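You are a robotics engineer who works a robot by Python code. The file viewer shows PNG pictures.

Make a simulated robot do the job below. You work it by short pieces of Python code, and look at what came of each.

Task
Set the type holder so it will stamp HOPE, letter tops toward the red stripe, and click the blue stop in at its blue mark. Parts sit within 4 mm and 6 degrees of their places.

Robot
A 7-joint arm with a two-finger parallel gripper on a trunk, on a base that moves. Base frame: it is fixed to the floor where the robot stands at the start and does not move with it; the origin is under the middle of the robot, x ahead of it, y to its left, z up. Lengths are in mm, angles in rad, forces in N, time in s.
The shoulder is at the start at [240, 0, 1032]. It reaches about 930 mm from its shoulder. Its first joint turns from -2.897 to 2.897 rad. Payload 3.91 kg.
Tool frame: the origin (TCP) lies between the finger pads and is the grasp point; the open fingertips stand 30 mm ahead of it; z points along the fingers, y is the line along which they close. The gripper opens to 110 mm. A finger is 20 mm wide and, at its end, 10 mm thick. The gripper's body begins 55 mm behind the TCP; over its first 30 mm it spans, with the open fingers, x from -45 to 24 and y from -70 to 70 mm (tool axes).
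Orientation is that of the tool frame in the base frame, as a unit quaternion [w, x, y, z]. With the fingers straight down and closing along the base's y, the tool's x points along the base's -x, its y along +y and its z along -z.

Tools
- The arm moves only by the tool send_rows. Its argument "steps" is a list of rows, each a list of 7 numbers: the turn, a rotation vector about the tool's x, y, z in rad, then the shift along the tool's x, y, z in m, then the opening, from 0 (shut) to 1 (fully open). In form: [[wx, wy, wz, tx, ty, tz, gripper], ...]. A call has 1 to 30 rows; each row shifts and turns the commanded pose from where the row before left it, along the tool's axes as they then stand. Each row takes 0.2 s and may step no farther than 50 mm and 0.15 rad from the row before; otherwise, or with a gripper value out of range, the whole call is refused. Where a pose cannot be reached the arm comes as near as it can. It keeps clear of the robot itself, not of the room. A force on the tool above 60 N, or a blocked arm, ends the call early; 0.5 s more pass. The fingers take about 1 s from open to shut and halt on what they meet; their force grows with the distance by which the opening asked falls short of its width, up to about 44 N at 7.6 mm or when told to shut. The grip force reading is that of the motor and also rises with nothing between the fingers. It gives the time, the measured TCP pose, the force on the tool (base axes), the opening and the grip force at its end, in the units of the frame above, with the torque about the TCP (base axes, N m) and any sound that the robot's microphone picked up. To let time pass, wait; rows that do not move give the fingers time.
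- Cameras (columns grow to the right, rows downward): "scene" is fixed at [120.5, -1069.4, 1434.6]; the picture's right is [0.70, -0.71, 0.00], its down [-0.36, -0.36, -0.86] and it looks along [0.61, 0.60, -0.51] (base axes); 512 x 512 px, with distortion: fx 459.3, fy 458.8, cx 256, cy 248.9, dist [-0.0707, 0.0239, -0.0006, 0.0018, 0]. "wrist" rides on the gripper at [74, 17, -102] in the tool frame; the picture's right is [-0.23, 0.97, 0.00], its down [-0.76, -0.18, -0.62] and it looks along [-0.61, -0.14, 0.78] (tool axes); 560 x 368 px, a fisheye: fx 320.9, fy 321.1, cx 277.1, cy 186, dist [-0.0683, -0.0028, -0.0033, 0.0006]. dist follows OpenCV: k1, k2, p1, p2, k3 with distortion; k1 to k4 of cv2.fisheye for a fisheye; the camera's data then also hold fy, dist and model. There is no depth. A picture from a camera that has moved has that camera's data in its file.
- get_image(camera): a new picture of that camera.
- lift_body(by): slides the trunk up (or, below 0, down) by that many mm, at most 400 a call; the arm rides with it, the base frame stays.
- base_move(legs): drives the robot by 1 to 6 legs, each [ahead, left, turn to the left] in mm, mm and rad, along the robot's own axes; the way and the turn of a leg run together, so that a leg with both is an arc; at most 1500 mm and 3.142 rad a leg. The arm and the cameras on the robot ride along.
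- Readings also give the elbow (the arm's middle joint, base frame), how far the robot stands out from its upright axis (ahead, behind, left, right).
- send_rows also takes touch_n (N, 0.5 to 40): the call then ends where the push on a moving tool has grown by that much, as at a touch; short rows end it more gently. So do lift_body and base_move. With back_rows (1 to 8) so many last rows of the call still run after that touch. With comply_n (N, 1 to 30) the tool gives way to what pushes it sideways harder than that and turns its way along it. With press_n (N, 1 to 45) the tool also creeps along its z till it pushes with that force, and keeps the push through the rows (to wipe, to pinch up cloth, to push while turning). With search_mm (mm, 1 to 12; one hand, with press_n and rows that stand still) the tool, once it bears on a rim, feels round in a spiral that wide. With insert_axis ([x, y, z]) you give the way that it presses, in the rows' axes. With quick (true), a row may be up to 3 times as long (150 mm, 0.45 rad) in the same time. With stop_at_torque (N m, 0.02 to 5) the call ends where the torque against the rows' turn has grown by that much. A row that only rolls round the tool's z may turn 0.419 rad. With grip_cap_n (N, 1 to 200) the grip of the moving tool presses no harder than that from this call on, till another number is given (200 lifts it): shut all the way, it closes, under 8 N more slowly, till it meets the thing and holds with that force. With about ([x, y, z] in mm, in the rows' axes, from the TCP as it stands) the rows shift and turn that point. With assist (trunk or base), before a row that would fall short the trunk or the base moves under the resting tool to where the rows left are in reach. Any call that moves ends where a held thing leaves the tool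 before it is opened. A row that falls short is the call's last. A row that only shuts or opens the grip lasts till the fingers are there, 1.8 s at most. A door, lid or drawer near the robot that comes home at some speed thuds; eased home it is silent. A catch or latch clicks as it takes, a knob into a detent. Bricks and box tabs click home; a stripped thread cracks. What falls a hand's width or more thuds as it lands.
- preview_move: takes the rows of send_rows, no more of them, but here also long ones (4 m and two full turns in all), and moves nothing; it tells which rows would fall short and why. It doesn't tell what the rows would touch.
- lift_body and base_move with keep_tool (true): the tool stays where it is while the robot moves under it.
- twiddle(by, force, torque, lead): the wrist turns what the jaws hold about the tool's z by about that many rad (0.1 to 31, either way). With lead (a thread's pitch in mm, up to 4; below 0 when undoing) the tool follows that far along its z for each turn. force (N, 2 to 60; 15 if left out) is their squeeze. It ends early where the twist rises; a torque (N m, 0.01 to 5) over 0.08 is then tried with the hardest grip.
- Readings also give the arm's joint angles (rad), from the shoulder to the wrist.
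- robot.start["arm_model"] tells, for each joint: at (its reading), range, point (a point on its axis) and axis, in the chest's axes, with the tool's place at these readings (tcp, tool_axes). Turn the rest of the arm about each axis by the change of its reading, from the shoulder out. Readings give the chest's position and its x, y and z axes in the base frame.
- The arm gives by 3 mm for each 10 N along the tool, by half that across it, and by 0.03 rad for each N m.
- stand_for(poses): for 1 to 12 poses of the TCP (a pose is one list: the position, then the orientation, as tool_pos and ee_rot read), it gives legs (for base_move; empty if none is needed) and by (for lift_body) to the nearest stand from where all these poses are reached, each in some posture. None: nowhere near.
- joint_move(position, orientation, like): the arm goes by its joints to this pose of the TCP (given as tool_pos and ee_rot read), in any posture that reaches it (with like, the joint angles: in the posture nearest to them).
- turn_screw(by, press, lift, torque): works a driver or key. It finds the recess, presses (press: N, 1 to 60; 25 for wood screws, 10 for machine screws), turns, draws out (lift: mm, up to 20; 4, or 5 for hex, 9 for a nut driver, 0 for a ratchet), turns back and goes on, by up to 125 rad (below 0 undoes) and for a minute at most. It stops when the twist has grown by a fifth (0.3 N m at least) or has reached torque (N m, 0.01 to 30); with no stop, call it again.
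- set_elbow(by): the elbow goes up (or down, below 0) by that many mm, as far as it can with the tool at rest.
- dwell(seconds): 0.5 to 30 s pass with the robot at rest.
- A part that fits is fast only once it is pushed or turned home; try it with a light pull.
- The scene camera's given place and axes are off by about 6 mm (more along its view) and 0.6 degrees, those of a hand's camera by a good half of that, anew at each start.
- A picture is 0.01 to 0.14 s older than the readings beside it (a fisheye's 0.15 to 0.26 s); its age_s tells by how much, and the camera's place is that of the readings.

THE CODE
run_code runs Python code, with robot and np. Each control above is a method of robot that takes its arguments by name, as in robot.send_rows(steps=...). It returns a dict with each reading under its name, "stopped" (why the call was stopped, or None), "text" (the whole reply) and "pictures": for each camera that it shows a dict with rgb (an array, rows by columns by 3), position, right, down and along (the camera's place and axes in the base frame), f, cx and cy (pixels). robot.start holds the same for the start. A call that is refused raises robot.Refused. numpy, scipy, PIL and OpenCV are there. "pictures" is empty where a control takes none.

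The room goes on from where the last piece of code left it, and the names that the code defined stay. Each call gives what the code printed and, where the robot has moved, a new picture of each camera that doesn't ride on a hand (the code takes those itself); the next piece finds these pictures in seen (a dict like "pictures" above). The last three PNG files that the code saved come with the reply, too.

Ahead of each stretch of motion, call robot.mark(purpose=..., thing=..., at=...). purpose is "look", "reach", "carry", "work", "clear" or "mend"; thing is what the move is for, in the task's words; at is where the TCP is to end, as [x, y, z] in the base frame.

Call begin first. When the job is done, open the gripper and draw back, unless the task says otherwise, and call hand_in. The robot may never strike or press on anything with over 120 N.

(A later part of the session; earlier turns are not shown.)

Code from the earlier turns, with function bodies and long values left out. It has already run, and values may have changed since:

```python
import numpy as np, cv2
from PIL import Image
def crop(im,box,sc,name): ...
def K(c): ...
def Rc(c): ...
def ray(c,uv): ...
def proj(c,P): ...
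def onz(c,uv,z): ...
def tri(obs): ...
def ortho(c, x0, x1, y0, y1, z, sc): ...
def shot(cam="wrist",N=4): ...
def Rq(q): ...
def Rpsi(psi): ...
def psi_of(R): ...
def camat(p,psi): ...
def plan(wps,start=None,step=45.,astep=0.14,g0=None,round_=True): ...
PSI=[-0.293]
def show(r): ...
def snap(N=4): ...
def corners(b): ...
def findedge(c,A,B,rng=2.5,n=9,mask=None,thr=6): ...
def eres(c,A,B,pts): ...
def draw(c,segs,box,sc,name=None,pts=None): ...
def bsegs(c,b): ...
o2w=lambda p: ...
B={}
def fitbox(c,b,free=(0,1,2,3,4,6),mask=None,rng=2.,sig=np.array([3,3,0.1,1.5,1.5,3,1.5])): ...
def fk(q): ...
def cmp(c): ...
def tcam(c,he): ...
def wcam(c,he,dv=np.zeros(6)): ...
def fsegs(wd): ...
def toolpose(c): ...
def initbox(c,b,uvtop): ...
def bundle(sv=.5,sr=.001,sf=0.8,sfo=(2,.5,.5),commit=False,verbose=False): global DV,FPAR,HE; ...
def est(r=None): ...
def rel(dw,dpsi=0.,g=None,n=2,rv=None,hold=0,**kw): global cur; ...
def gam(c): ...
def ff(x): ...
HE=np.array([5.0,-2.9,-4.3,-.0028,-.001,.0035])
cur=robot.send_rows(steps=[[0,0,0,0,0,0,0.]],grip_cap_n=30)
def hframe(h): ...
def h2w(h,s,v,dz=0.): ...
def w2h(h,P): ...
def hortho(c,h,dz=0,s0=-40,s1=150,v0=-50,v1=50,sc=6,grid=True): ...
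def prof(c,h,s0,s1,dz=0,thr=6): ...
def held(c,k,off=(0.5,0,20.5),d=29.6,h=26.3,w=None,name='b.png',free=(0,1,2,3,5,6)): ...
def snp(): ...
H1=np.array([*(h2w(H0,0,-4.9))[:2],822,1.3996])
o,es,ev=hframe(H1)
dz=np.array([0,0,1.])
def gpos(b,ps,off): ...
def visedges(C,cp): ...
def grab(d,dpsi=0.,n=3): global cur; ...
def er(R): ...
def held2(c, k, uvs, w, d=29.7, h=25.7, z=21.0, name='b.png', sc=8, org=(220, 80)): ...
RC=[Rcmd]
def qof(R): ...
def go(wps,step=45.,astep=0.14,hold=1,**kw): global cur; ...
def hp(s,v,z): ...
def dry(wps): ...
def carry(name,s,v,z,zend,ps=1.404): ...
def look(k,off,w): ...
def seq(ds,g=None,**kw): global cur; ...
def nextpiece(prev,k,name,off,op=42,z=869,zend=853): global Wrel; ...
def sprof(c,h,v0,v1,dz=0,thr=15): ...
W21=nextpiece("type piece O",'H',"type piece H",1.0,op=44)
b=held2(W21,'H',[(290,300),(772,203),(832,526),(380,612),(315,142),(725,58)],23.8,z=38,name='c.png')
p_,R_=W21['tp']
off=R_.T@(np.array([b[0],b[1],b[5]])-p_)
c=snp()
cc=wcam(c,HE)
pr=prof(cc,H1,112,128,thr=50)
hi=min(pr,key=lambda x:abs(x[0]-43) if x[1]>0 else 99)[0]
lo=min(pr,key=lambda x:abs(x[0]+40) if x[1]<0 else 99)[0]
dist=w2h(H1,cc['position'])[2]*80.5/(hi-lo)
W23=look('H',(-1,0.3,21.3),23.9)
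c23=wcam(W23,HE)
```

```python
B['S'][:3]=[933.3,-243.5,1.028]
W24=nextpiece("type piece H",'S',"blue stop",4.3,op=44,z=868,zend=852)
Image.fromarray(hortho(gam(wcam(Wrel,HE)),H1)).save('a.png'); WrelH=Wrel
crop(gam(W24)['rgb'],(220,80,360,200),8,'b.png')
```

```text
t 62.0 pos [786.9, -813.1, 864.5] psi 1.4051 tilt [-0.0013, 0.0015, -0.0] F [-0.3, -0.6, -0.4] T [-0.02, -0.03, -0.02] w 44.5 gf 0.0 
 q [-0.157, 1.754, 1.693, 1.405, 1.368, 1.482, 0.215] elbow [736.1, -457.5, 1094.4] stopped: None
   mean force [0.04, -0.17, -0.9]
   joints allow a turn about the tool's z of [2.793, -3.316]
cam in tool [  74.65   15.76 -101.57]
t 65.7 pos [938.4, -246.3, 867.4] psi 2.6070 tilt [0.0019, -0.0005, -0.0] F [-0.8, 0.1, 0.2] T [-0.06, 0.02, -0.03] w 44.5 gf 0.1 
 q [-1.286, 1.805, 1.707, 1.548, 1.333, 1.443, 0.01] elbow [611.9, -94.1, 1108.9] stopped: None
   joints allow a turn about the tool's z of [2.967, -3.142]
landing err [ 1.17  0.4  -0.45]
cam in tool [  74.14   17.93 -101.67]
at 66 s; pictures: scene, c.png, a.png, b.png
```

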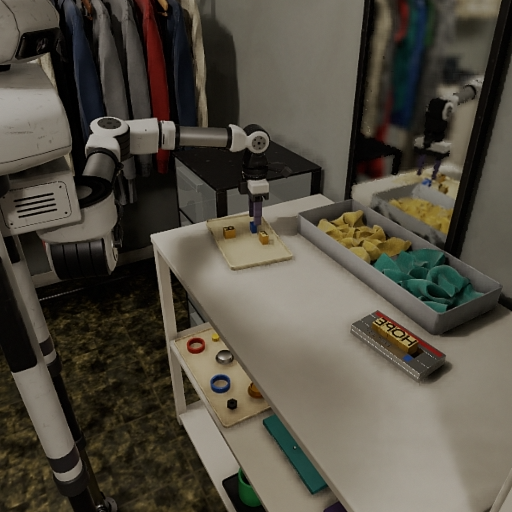

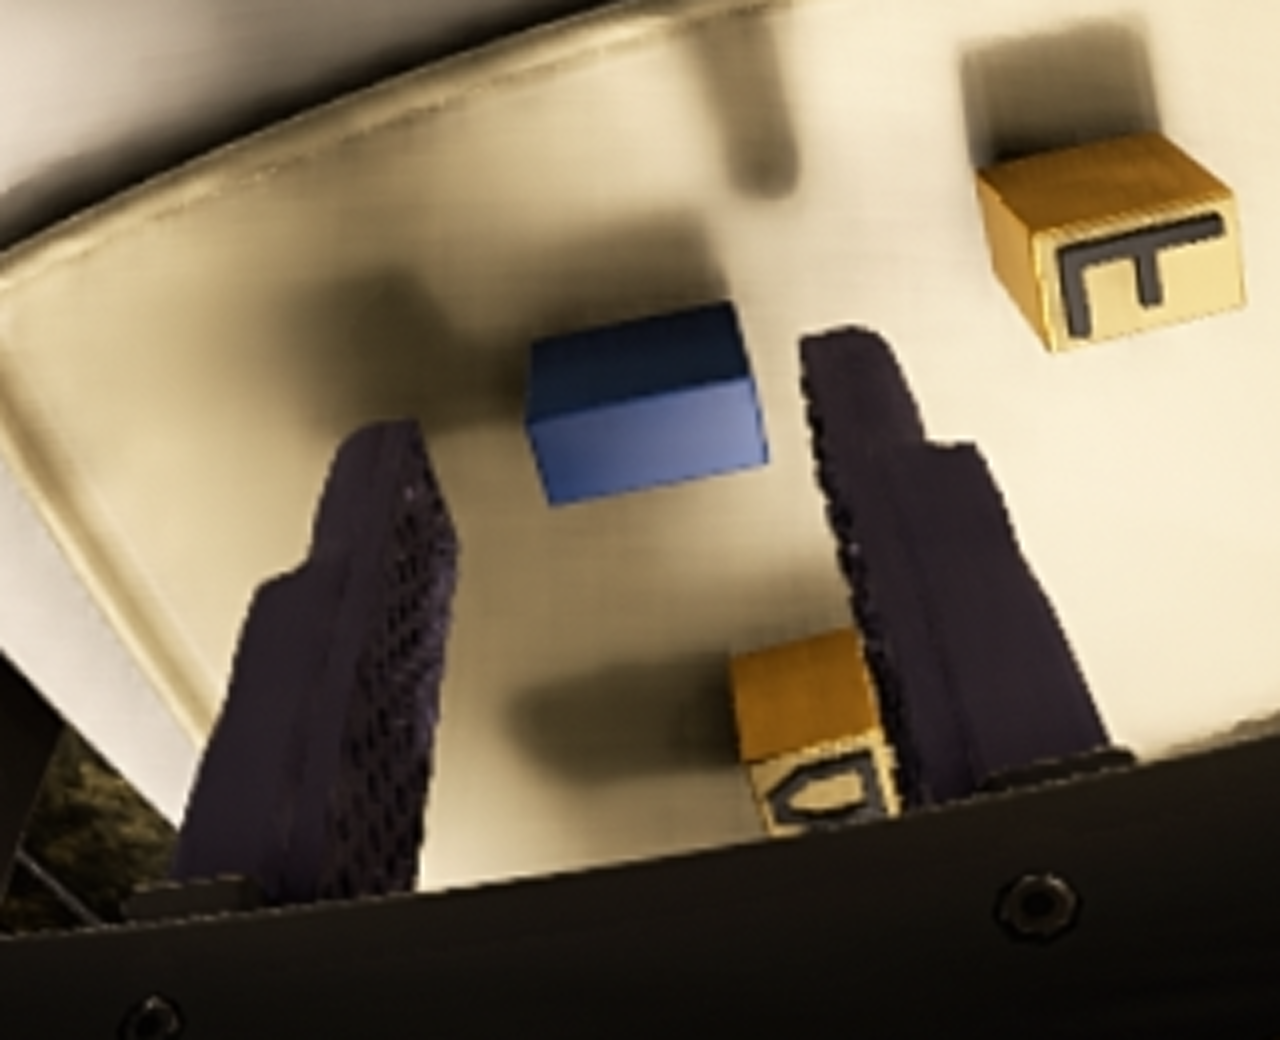

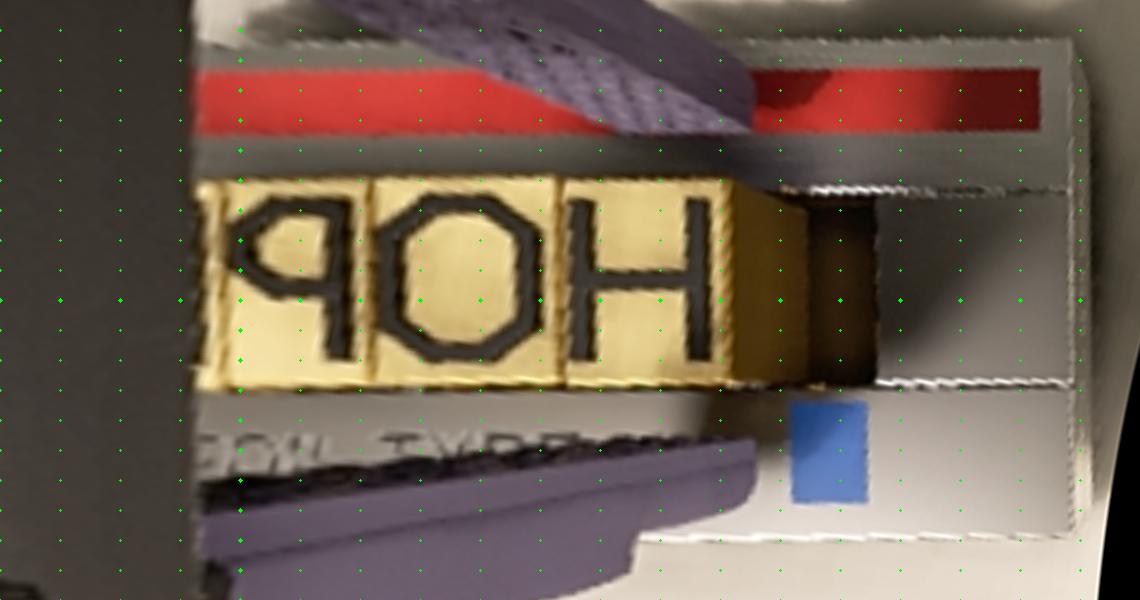

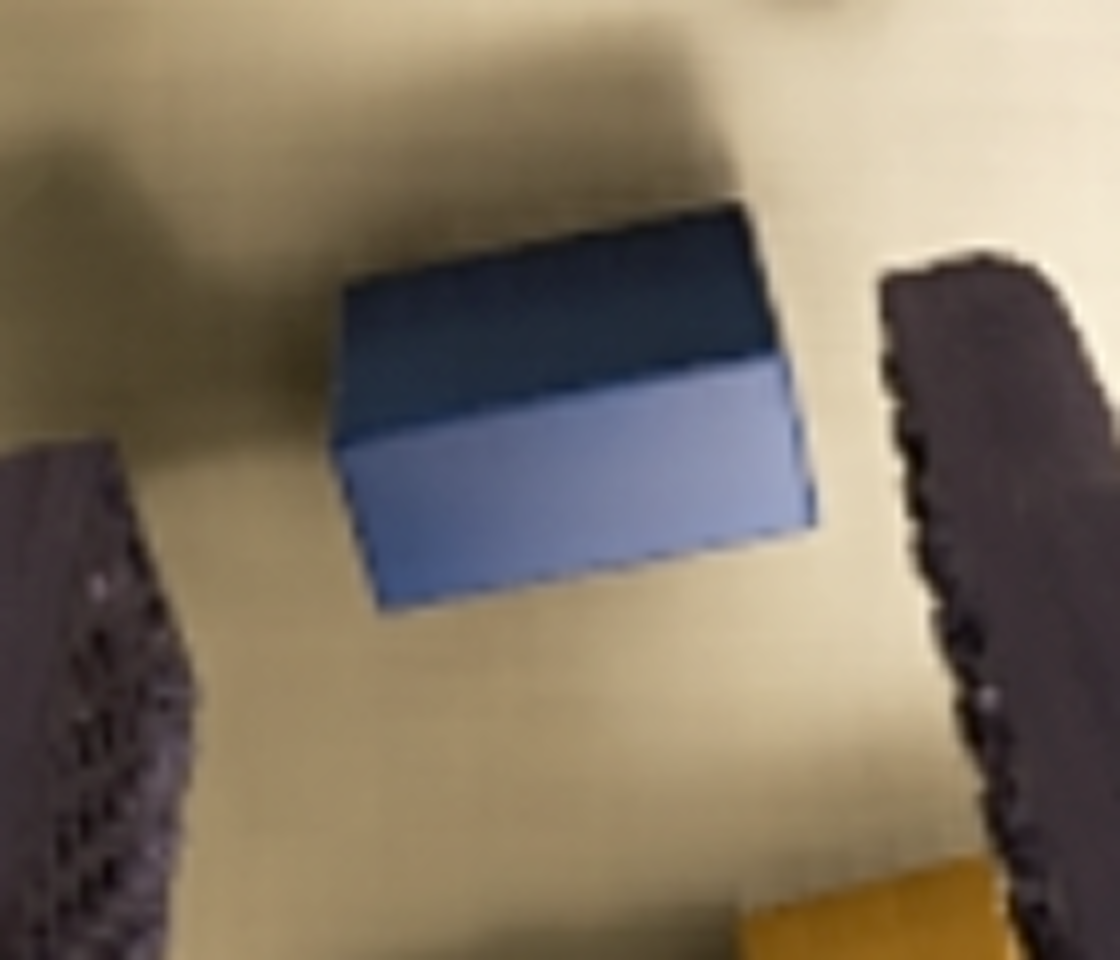

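```python
b=held2(W24,'S',[(328,446),(785,352),(820,524),(378,616),(345,285),(744,200)],13.7,d=29.9,h=24,z=38)
c24=wcam(W24,HE)
for zt in (829,832,835):
    bf=B['F'].copy(); bf[5]=zt;bf[4]=29.7;bf[6]=25.7
    bf=initbox(c24,bf,np.array([(1030,238),(1240,193),(1250,304),(1053,355)])/4+[130-.375,30-.375])
    bf,ob,e=fitbox(c24,bf); print(bf,e)
draw(c24,bsegs(c24,bf),(360,50,460,130),9,'a.png',[p_ for o_ in ob for p_ in o_[2]]);
```

```text
corners [-5.32  2.68 38.41] [ 0.  -0.1 -0.3 -0.2 -0.2  0.5  0.5  0.  -0.3 -0.1  0.2 -0.2]
S [ 932.74 -246.72    1.04   13.47   29.9   830.34   24.37] psi-eq 2.615 tool [-4.73  2.82 37.06] 0.29
[ 907.41 -312.13    1.13   17.     30.48  829.     28.18] 0.19412837597162713
[ 909.3  -311.86    1.13   16.64   29.85  832.     27.58] 0.1885138569945833
[ 911.2  -311.61    1.13   16.29   29.21  835.     27.  ] 0.19129929264226617
at 66 s; pictures: b.png, a.png
```

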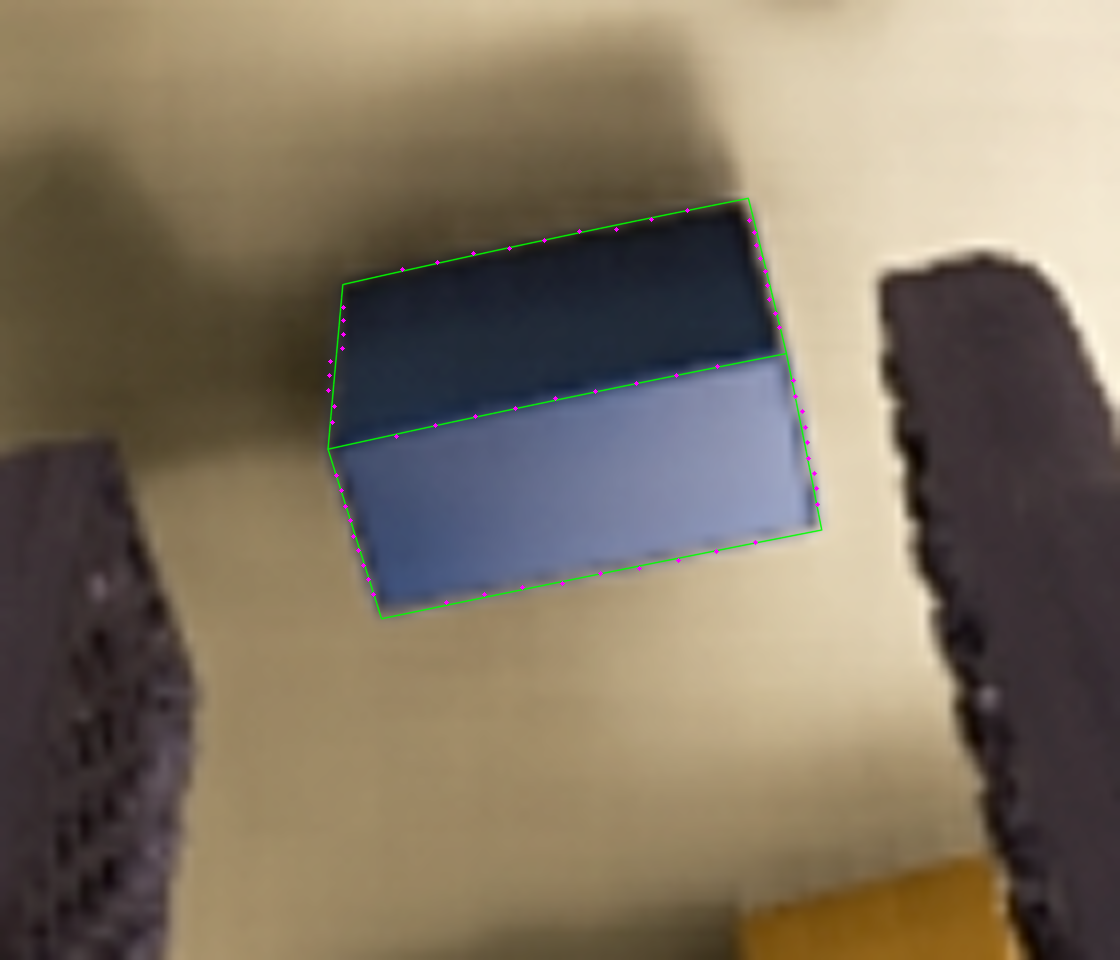

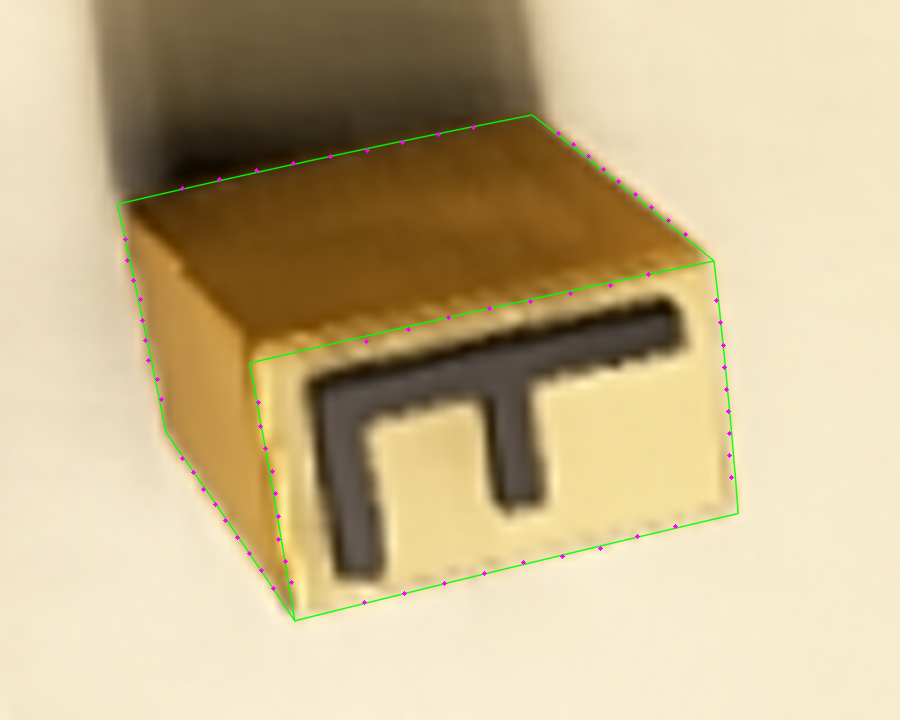

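```python
grab(RC[0].apply([-1.0,2.5,15.6]),dpsi=0.008)
W25=snp(); b=held(W25,'S',off=(-3.9,0.3,21.7),d=29.9,h=24.2,w=13.5,name='c.png')
p_,R_=W25['tp']; offS=R_.T@(np.array([b[0],b[1],b[5]])-p_)
assert 28.5<cur['grip_width']<31 and abs(offS[0]+3.9)<1.6 and abs(b[3]-13.5)<0.8 and abs(b[6]-24.2)<1.5
carry("blue stop",100.4-offS[0]+1.5,0.9,878,861)
W26=snp(); c26=wcam(W26,HE)
for a in((112,122),(122,132)): print(prof(c26,H1,*a,thr=50))
b=held(W26,'S',off=offS,d=29.9,h=24.2,w=13.5); print(w2h(H1,corners(b))[4:], 'cam',w2h(H1,c26['position']))
Image.fromarray(hortho(gam(c26),H1)).save('a.png')
```

```text
t 68.5 pos [935.9, -248.9, 852.5] psi 2.6158 tilt [0.0025, 0.0014, -0.0] F [0.1, 0.1, 0.1] T [0.0, 0.01, 0.02] w 28.8 gf 26.1 
 q [-1.285, 1.787, 1.728, 1.562, 1.351, 1.421, -0.012] elbow [610.0, -98.3, 1103.8] stopped: None
   mean force [0.07, -0.18, -0.2]
   joints allow a turn about the tool's z of [2.967, -3.142]
cam in tool [  74.08   17.77 -101.61]
S [ 931.56 -246.56    1.03   13.45   29.9   829.68   24.46] psi-eq 2.603 tool [-4.97 -0.11 22.1 ] 0.35
t 72.3 pos [782.1, -837.2, 879.1] psi 1.4023 tilt [-0.0013, 0.0015, -0.0] F [-0.5, 0.3, -0.7] T [-0.01, 0.0, -0.02] w 28.8 gf 26.4 
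 q [-0.086, 1.775, 1.695, 1.325, 1.339, 1.501, 0.223] elbow [726.1, -480.7, 1100.0] stopped: None
   joints allow a turn about the tool's z of [2.793, -3.316]
landing err [-0.66  1.23  0.41]
cam in tool [  74.4    16.21 -102.57]
[(47.5, -74), (40.3, 74), (35.6, -65), (25.8, 65), (-13.0, 225), (-14.0, -300), (-15.0, 122), (-37.1, 96), (-38.1, -129)]
[(47.9, -89), (40.3, 72), (35.6, -73), (25.8, 60), (-13.0, 228), (-13.9, -284), (-15.0, 91), (-37.2, 100), (-38.1, -100)]
S [ 783.18 -832.38   -0.18   13.72   29.9   856.12   24.45] psi-eq 1.389 tool [-5.   -0.11 22.66] 0.37
[[ 94.29  15.38   9.67]
 [ 93.98 -14.52   9.67]
 [107.7  -14.66   9.67]
 [108.01  15.24   9.67]] cam [184.78 -13.49 163.3 ]
at 72 s; pictures: scene, c.png, b.png, a.png
```

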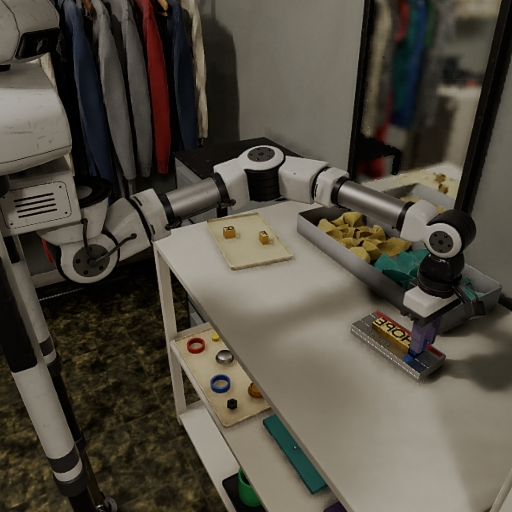

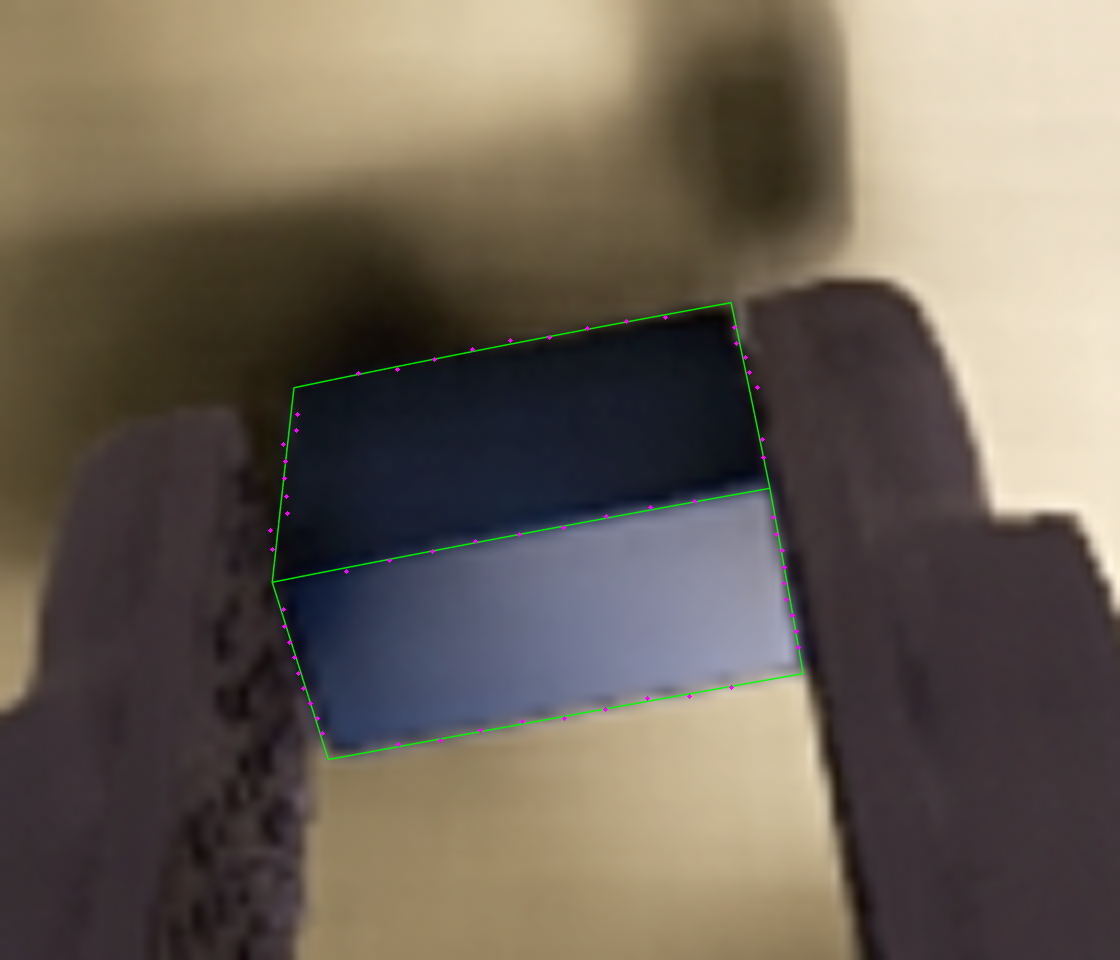

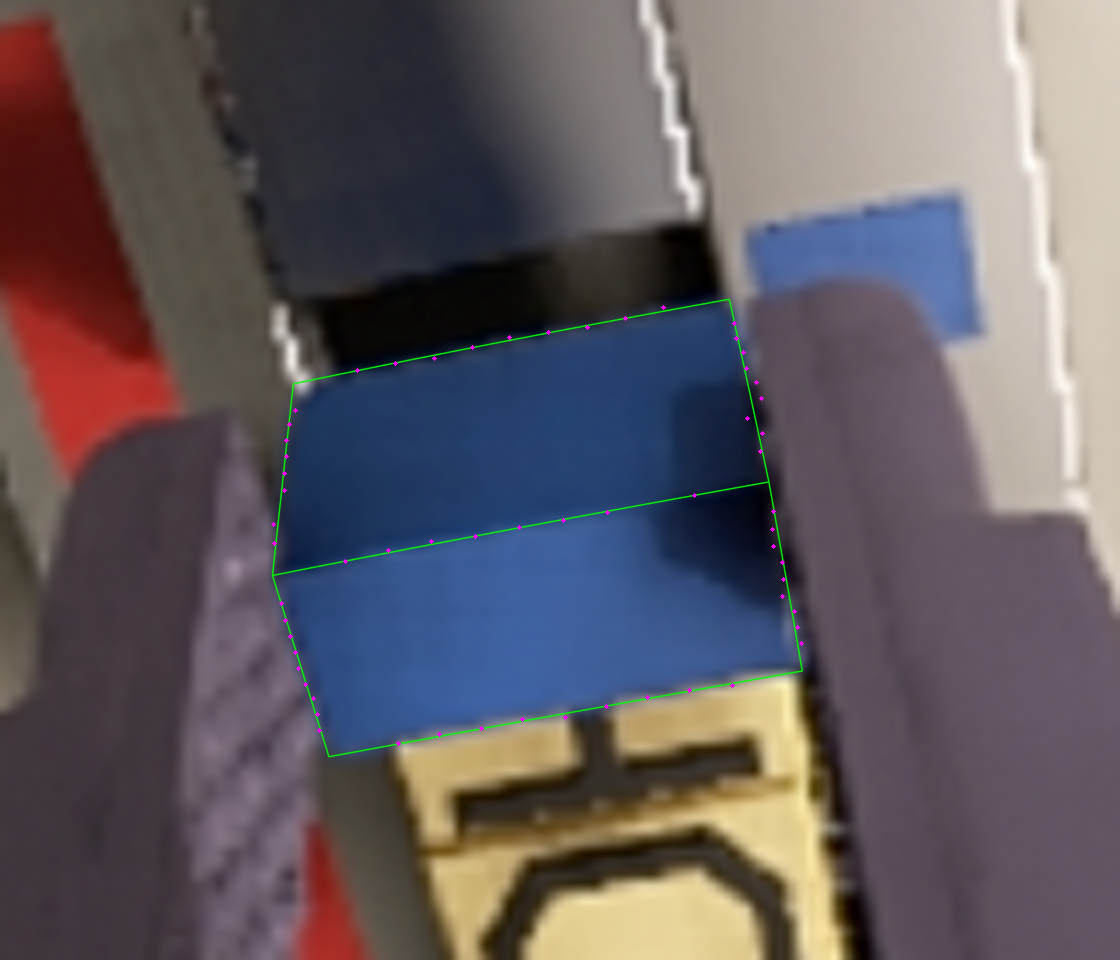

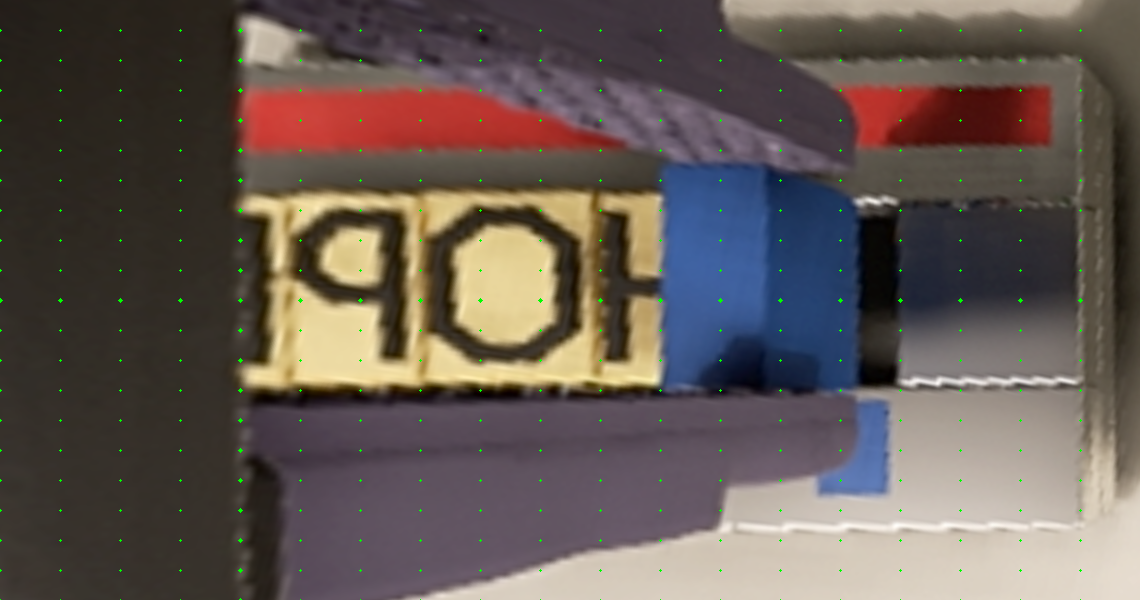

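```python
seq([-2*dz-0.45*es+0.15*ev]*4,touch_n=3)
def lookS():
    c=snp(); cc=wcam(c,HE); pr=prof(cc,H1,118,132,thr=40)
    hi=min(pr,key=lambda x:abs(x[0]-42) if x[1]>0 else 99)[0]; lo=min(pr,key=lambda x:abs(x[0]+39) if x[1]<0 else 99)[0]
    cz=w2h(H1,cc['position'])[2]; dist=cz*80.5/(hi-lo); dzz=cz-dist; print('camera above holder',dist,'dz',dzz)
    print(prof(cc,H1,118,132,dz=dzz,thr=40)); print(sprof(cc,H1,-31,-29.5,dz=dzz)); print(sprof(cc,H1,-11,-6,dz=dzz,thr=30)[-8:])
    b=held(c,'S',off=(-4.2,0,21.3),d=29.6,h=24.2,w=13.5,free=(0,1,2)); print(w2h(H1,corners(b))[4:]-[0,0,dzz])
    Image.fromarray(hortho(gam(cc),H1,dz=dzz)).save('a.png'); return c
W27=lookS()
```

```text
t 73.9 pos [783.5, -836.9, 872.9] psi 1.4051 tilt [-0.0013, 0.0015, -0.0] F [0.5, 0.9, 0.4] T [0.02, -0.03, 0.04] w 28.8 gf 26.0 
 q [-0.089, 1.766, 1.702, 1.326, 1.346, 1.492, 0.225] elbow [730.3, -480.4, 1096.3] stopped: stopped in row 4: the force on the tool changed by as much as was asked; the commanded pose now lies on the row's line, as far along as the tool got
   joints allow a turn about the tool's z of [2.793, -3.316]
   stopped in row 4 the force on the tool changed by as much as was asked; the commanded pose now lies on the row's line, as far along as the tool got
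cam in tool [  73.45   17.07 -100.87]
camera above holder 151.3720405331829 dz 4.889034849518936
[(48.5, -90), (41.7, 74), (36.8, -78), (26.7, 50), (17.9, 194), (16.9, -224), (-13.1, 283), (-14.0, -348), (-15.0, 162), (-37.9, 91), (-38.7, -124)]
[(11.6, 16), (13.0, -39), (18.7, 47), (87.1, 130), (94.0, -94), (105.4, -29), (106.2, 195), (138.8, -29), (140.0, 60), (141.2, 61), (142.2, -42), (143.3, 23), (145.2, -181), (146.1, 32), (148.2, 35), (148.9, 29), (149.5, 33)]
[(58.9, -39), (60.8, 195), (74.7, -152), (76.7, 58), (138.5, 40), (139.5, -112), (143.1, -50), (144.9, -68)]
S [ 784.43 -832.01   -0.18   13.5    29.6   850.51   24.2 ] psi-eq 1.386 tool [-4.31  0.01 21.3 ] 0.45
[[ 93.86  16.41  -0.58]
 [ 93.47 -13.19  -0.58]
 [106.97 -13.36  -0.58]
 [107.36  16.23  -0.58]]
at 74 s; pictures: scene, b.png, a.png
```

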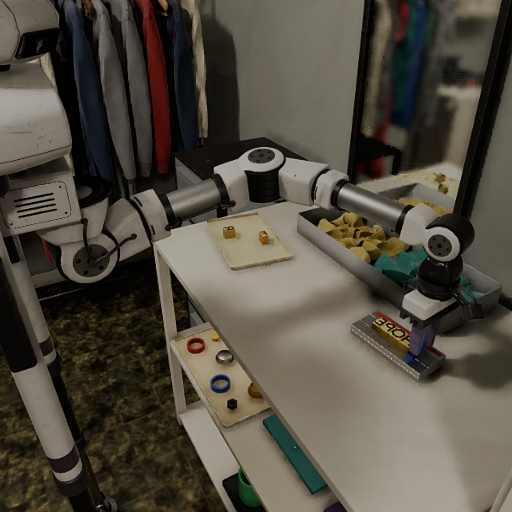

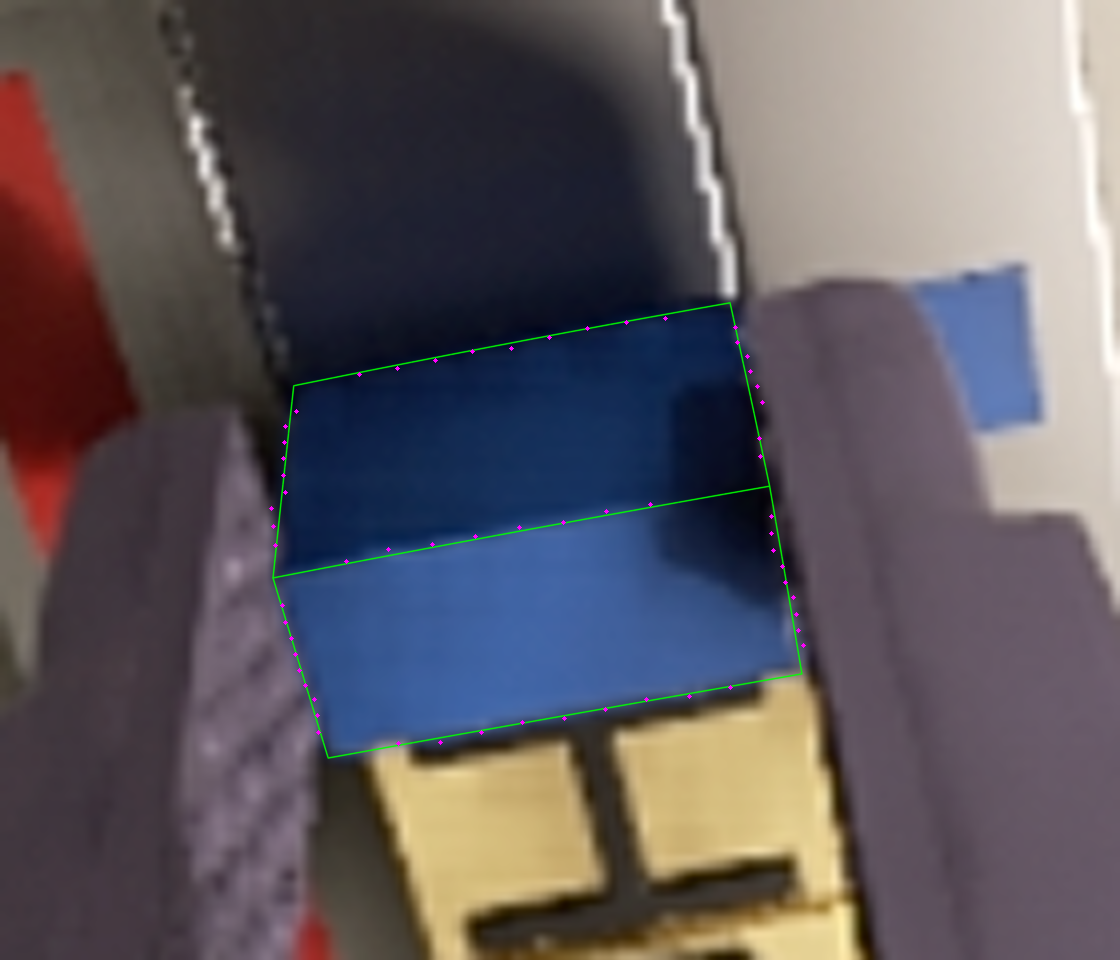

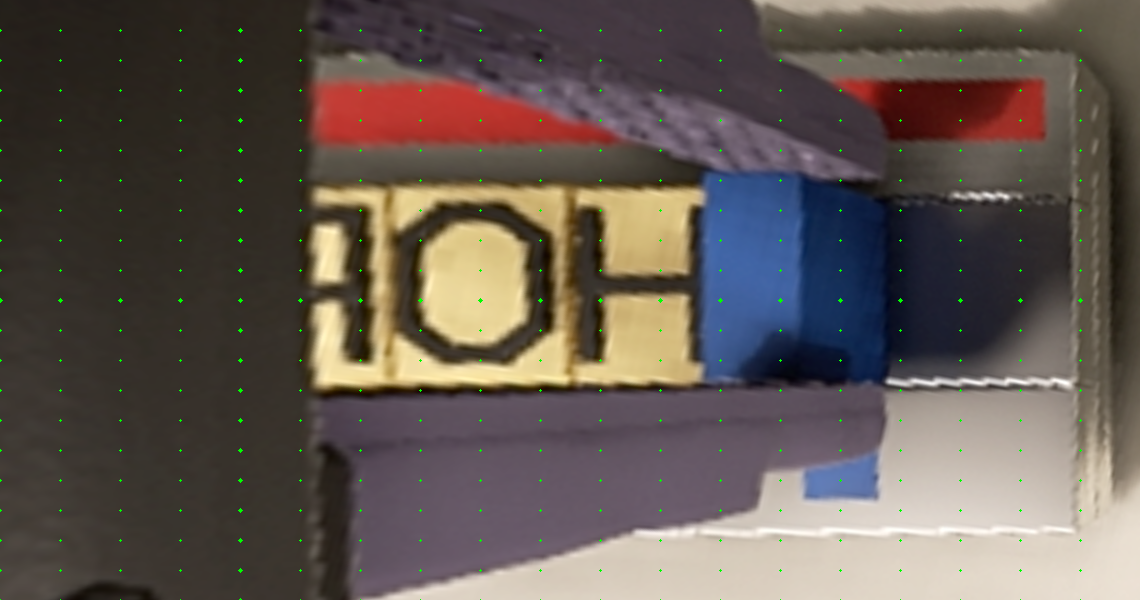

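```python
seq([-0.5*es-0.3*ev]*2+[-1.2*dz]*13,touch_n=4)
W28=lookS()
```

```text
t 76.9 pos [783.3, -835.6, 860.9] psi 1.4051 tilt [-0.0013, 0.0015, -0.0] F [1.1, -0.4, -0.5] T [0.06, 0.0, -0.04] w 28.8 gf 26.5 
 q [-0.089, 1.754, 1.712, 1.332, 1.358, 1.478, 0.222] elbow [727.9, -477.7, 1089.5] stopped: stopped in row 13: the force on the tool changed by as much as was asked; the commanded pose now lies on the row's line, as far along as the tool got
   joints allow a turn about the tool's z of [2.793, -3.491]
   heard snap
   stopped in row 13 the force on the tool changed by as much as was asked; the commanded pose now lies on the row's line, as far along as the tool got
cam in tool [  75.54   16.83 -102.26]
camera above holder 140.94044560951133 dz 4.552113771238879
[(47.7, -73), (41.6, 59), (36.9, -85), (26.8, 51), (17.9, 224), (17.0, -242), (-13.2, 236), (-14.1, -281), (-15.0, 125), (-38.0, 80), (-38.8, -127)]
[(23.1, 16), (24.5, -36), (29.8, 46), (93.2, 63), (104.8, -22), (106.0, 132), (138.5, -50), (139.8, 49), (141.4, 39), (142.5, -84), (143.4, 95), (145.4, -172), (146.5, 32), (148.2, 28), (149.4, 37)]
[(78.1, 123), (80.7, -98), (84.2, 92), (138.5, 41), (139.5, -94), (142.2, 42), (143.0, -76), (145.3, -54)]
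S [ 784.12 -831.96   -0.19   13.5    29.6   839.73   24.2 ] psi-eq 1.379 tool [-4.22  0.13 21.3 ] 0.54
[[ 93.98  16.15 -11.02]
 [ 93.36 -13.45 -11.02]
 [106.86 -13.73 -11.02]
 [107.48  15.87 -11.02]]
at 77 s; pictures: scene, b.png, a.png
```

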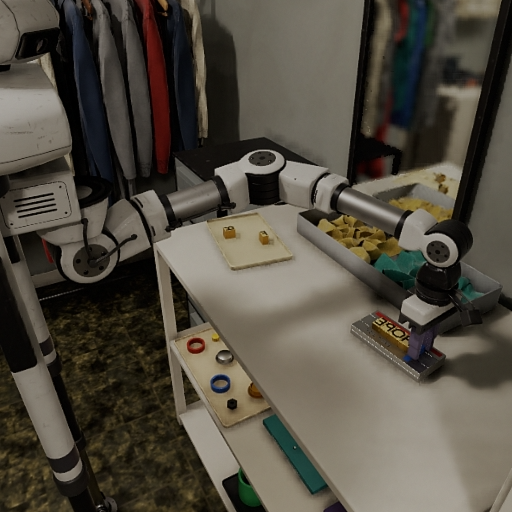

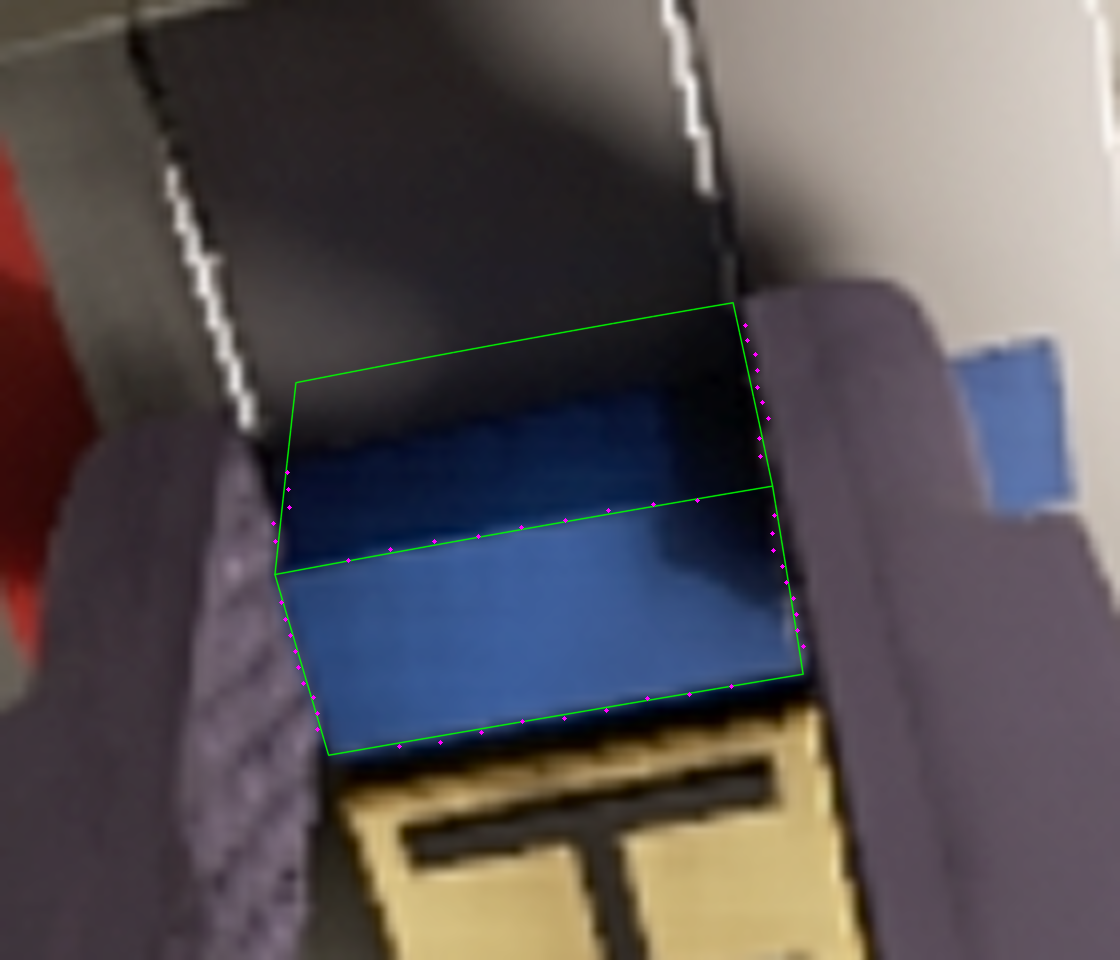

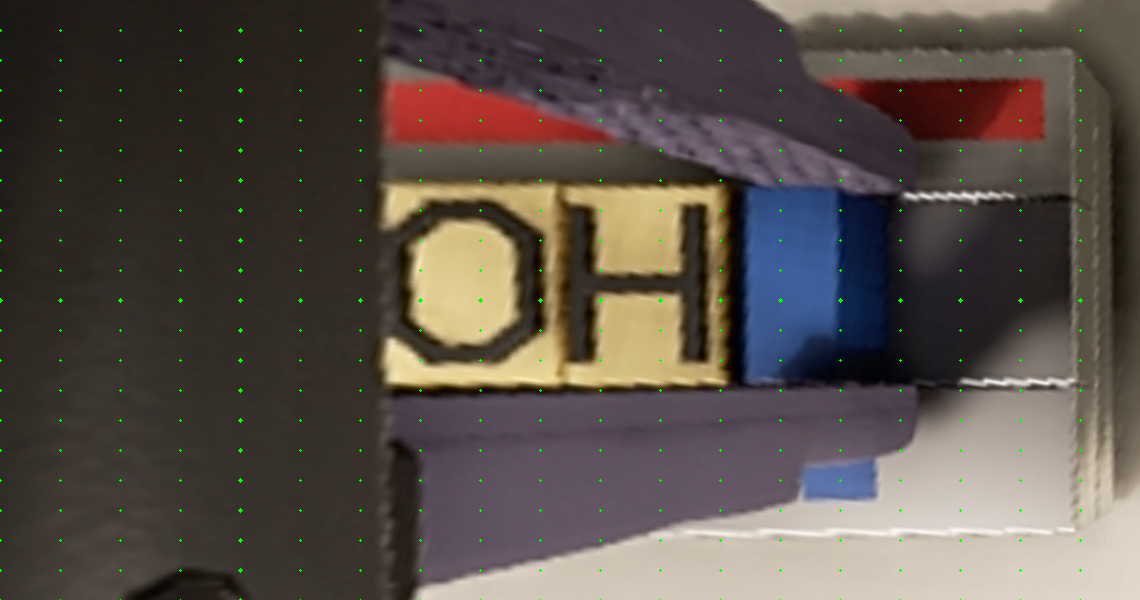

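```python
p=est()[0]
robot.mark(purpose="work",thing="blue stop",at=[float(a) for a in p])
r=seq([0.4*dz]*14,touch_n=2); print(r['text'])
W29=lookS()
```

```text
t 77.9 pos [783.3, -835.6, 860.9] psi 1.4051 tilt [-0.0013, 0.0015, -0.0] F [1.1, 0.1, -0.3] T [0.01, -0.02, -0.01] w 28.8 gf 25.8 
 q [-0.089, 1.754, 1.712, 1.332, 1.358, 1.478, 0.222] elbow [727.9, -477.7, 1089.5] stopped: stopped in row 2: the force on the tool changed by as much as was asked; the commanded pose now lies on the row's line, as far along as the tool got
   joints allow a turn about the tool's z of [2.793, -3.491]
   stopped in row 2 the force on the tool changed by as much as was asked; the commanded pose now lies on the row's line, as far along as the tool got
clock: 77.9
tool_pos: [783.3, -835.6, 860.9]
ee_rot: [-0.001, -0.646, 0.763, 0.0]
ft_force: [1.1, 0.1, -0.3]
torque: [0.01, -0.02, -0.01]
grip_width: 28.8
grasp_force: 25.8
joint angles: [-0.089, 1.754, 1.712, 1.332, 1.358, 1.478, 0.222]
elbow: [727.9, -477.7, 1089.5]
joints allow a turn about the tool's z of: [2.793, -3.491]
trunk travel left (down, up): [-547.0, 136.0]
robot x, y, heading: [160.7, -302.4, -0.29]
stands out: [811.0, 340.0, 340.0, 430.0]
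chest position: [293.5, -342.9, 1030.9]
chest axes: [[0.9568, -0.2907, 0.0], [0.2907, 0.9568, 0.0], [0.0, 0.0, 1.0]]
stopped in row 2: the force on the tool changed by as much as was asked; the commanded pose now lies on the row's line, as far along as the tool got
cam in tool [  75.54   16.83 -102.26]
camera above holder 140.96637386760582 dz 4.552951205661799
[(47.6, -76), (41.6, 62), (36.9, -89), (26.7, 54), (17.9, 232), (16.9, -271), (-13.2, 250), (-14.1, -294), (-15.1, 132), (-38.0, 76), (-38.9, -126)]
[(23.2, 18), (24.5, -38), (29.7, 48), (93.2, 63), (104.8, -22), (106.0, 141), (138.5, -53), (139.7, 53), (141.2, 36), (142.5, -82), (143.4, 88), (145.3, -175), (146.5, 35), (148.2, 30), (149.4, 40)]
[(80.0, -96), (80.7, -103), (84.2, 97), (138.5, 42), (139.5, -98), (142.2, 42), (143.0, -77), (145.3, -56)]
S [ 784.06 -831.96   -0.19   13.5    29.6   839.76   24.2 ] psi-eq 1.381 tool [-4.23  0.15 21.3 ] 0.53
[[ 93.95  16.08 -10.99]
 [ 93.4  -13.52 -10.99]
 [106.9  -13.76 -10.99]
 [107.44  15.83 -10.99]]
at 78 s; pictures: scene, b.png, a.png
```

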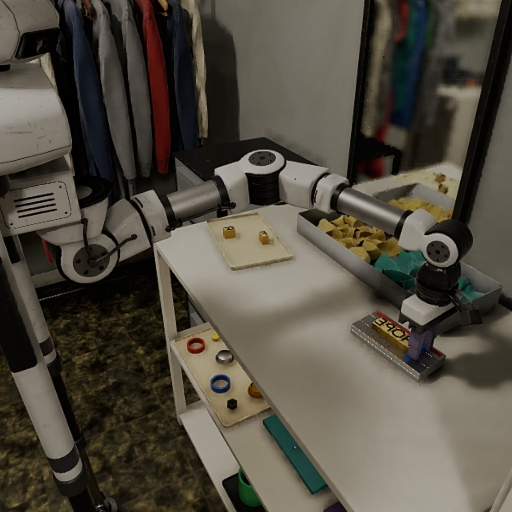

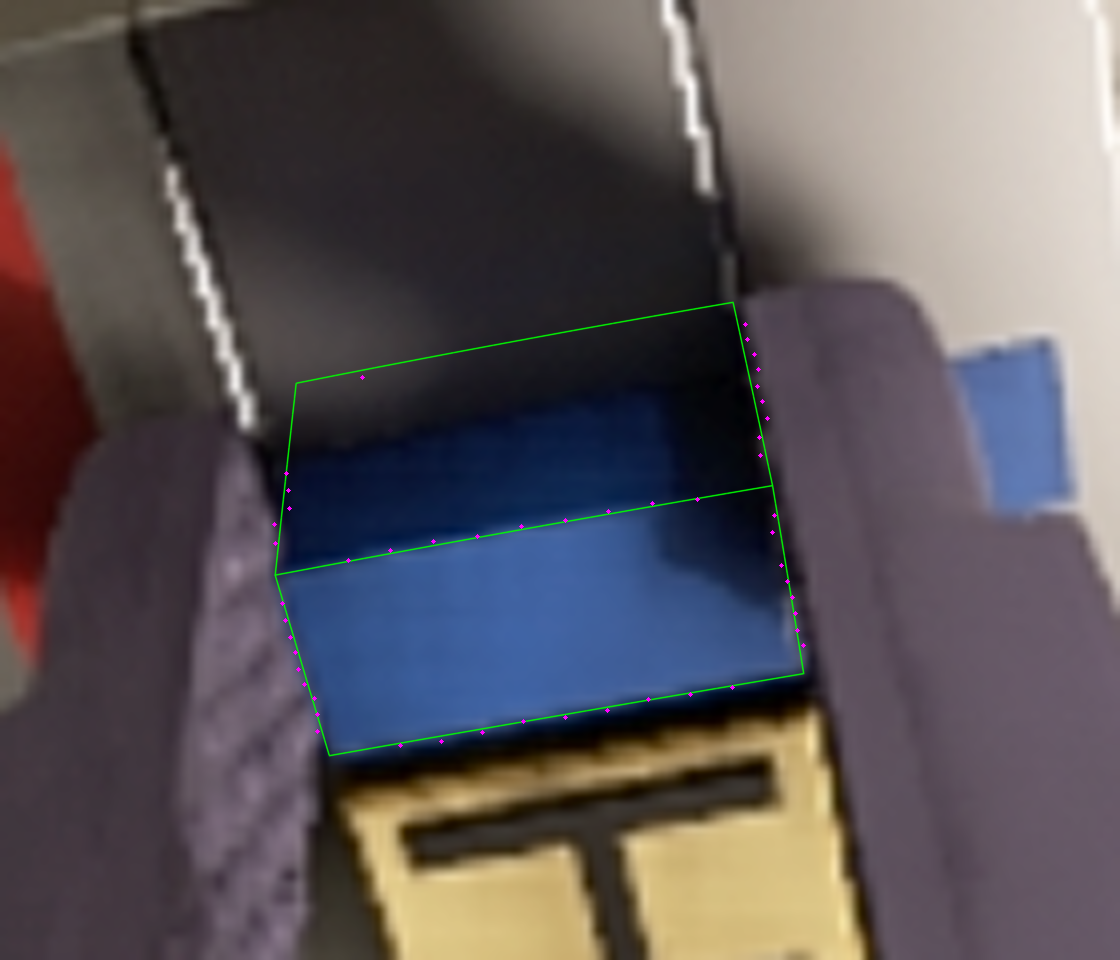

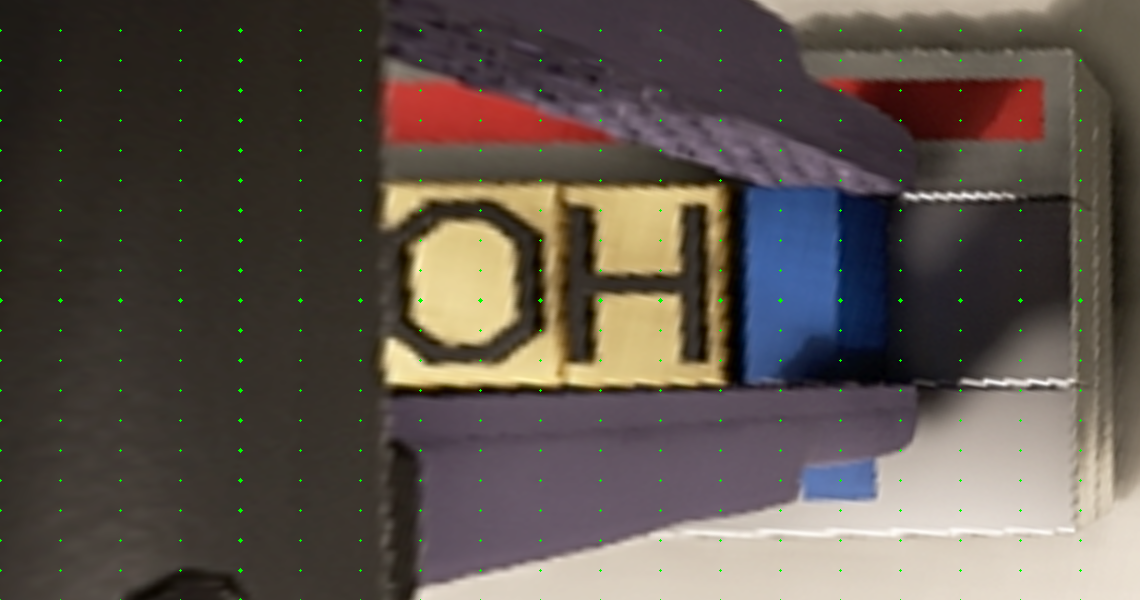

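```python
r=seq([0.7*dz]*2+[0*dz]*4)
W30=lookS()
```

```text
t 79.1 pos [783.3, -835.6, 860.9] psi 1.4051 tilt [-0.0013, 0.0015, -0.0] F [3.7, -0.4, -1.2] T [0.01, -0.06, -0.03] w 28.8 gf 26.0 
 q [-0.091, 1.754, 1.712, 1.335, 1.36, 1.477, 0.22] elbow [727.9, -477.7, 1089.5] stopped: None
   mean force [3.39, -0.91, -1.71]
   joints allow a turn about the tool's z of [2.793, -3.316]
cam in tool [  75.58   17.02 -102.16]
camera above holder 140.89312258028613 dz 4.375562813052369
[(47.8, -75), (41.8, 60), (37.1, -86), (26.9, 53), (18.1, 235), (17.1, -251), (-13.0, 239), (-13.9, -301), (-14.8, 142), (-37.8, 83), (-38.7, -135)]
[(22.9, 15), (24.4, -35), (29.6, 47), (93.0, 59), (104.6, -28), (105.7, 152), (106.8, -18), (138.3, -48), (139.6, 63), (141.1, 34), (142.3, -93), (143.1, 101), (145.1, -180), (146.3, 35), (147.9, 32), (149.2, 41)]
[(77.9, 123), (80.6, -106), (84.0, 97), (138.3, 41), (139.3, -95), (142.0, 41), (142.8, -75), (145.0, -57)]
S [ 784.26 -831.75   -0.19   13.5    29.6   839.53   24.2 ] psi-eq 1.384 tool [-4.23  0.13 21.3 ] 0.57
[[ 93.66  16.22 -11.04]
 [ 93.2  -13.38 -11.04]
 [106.7  -13.59 -11.04]
 [107.16  16.01 -11.04]]
at 79 s; pictures: scene, b.png, a.png
```

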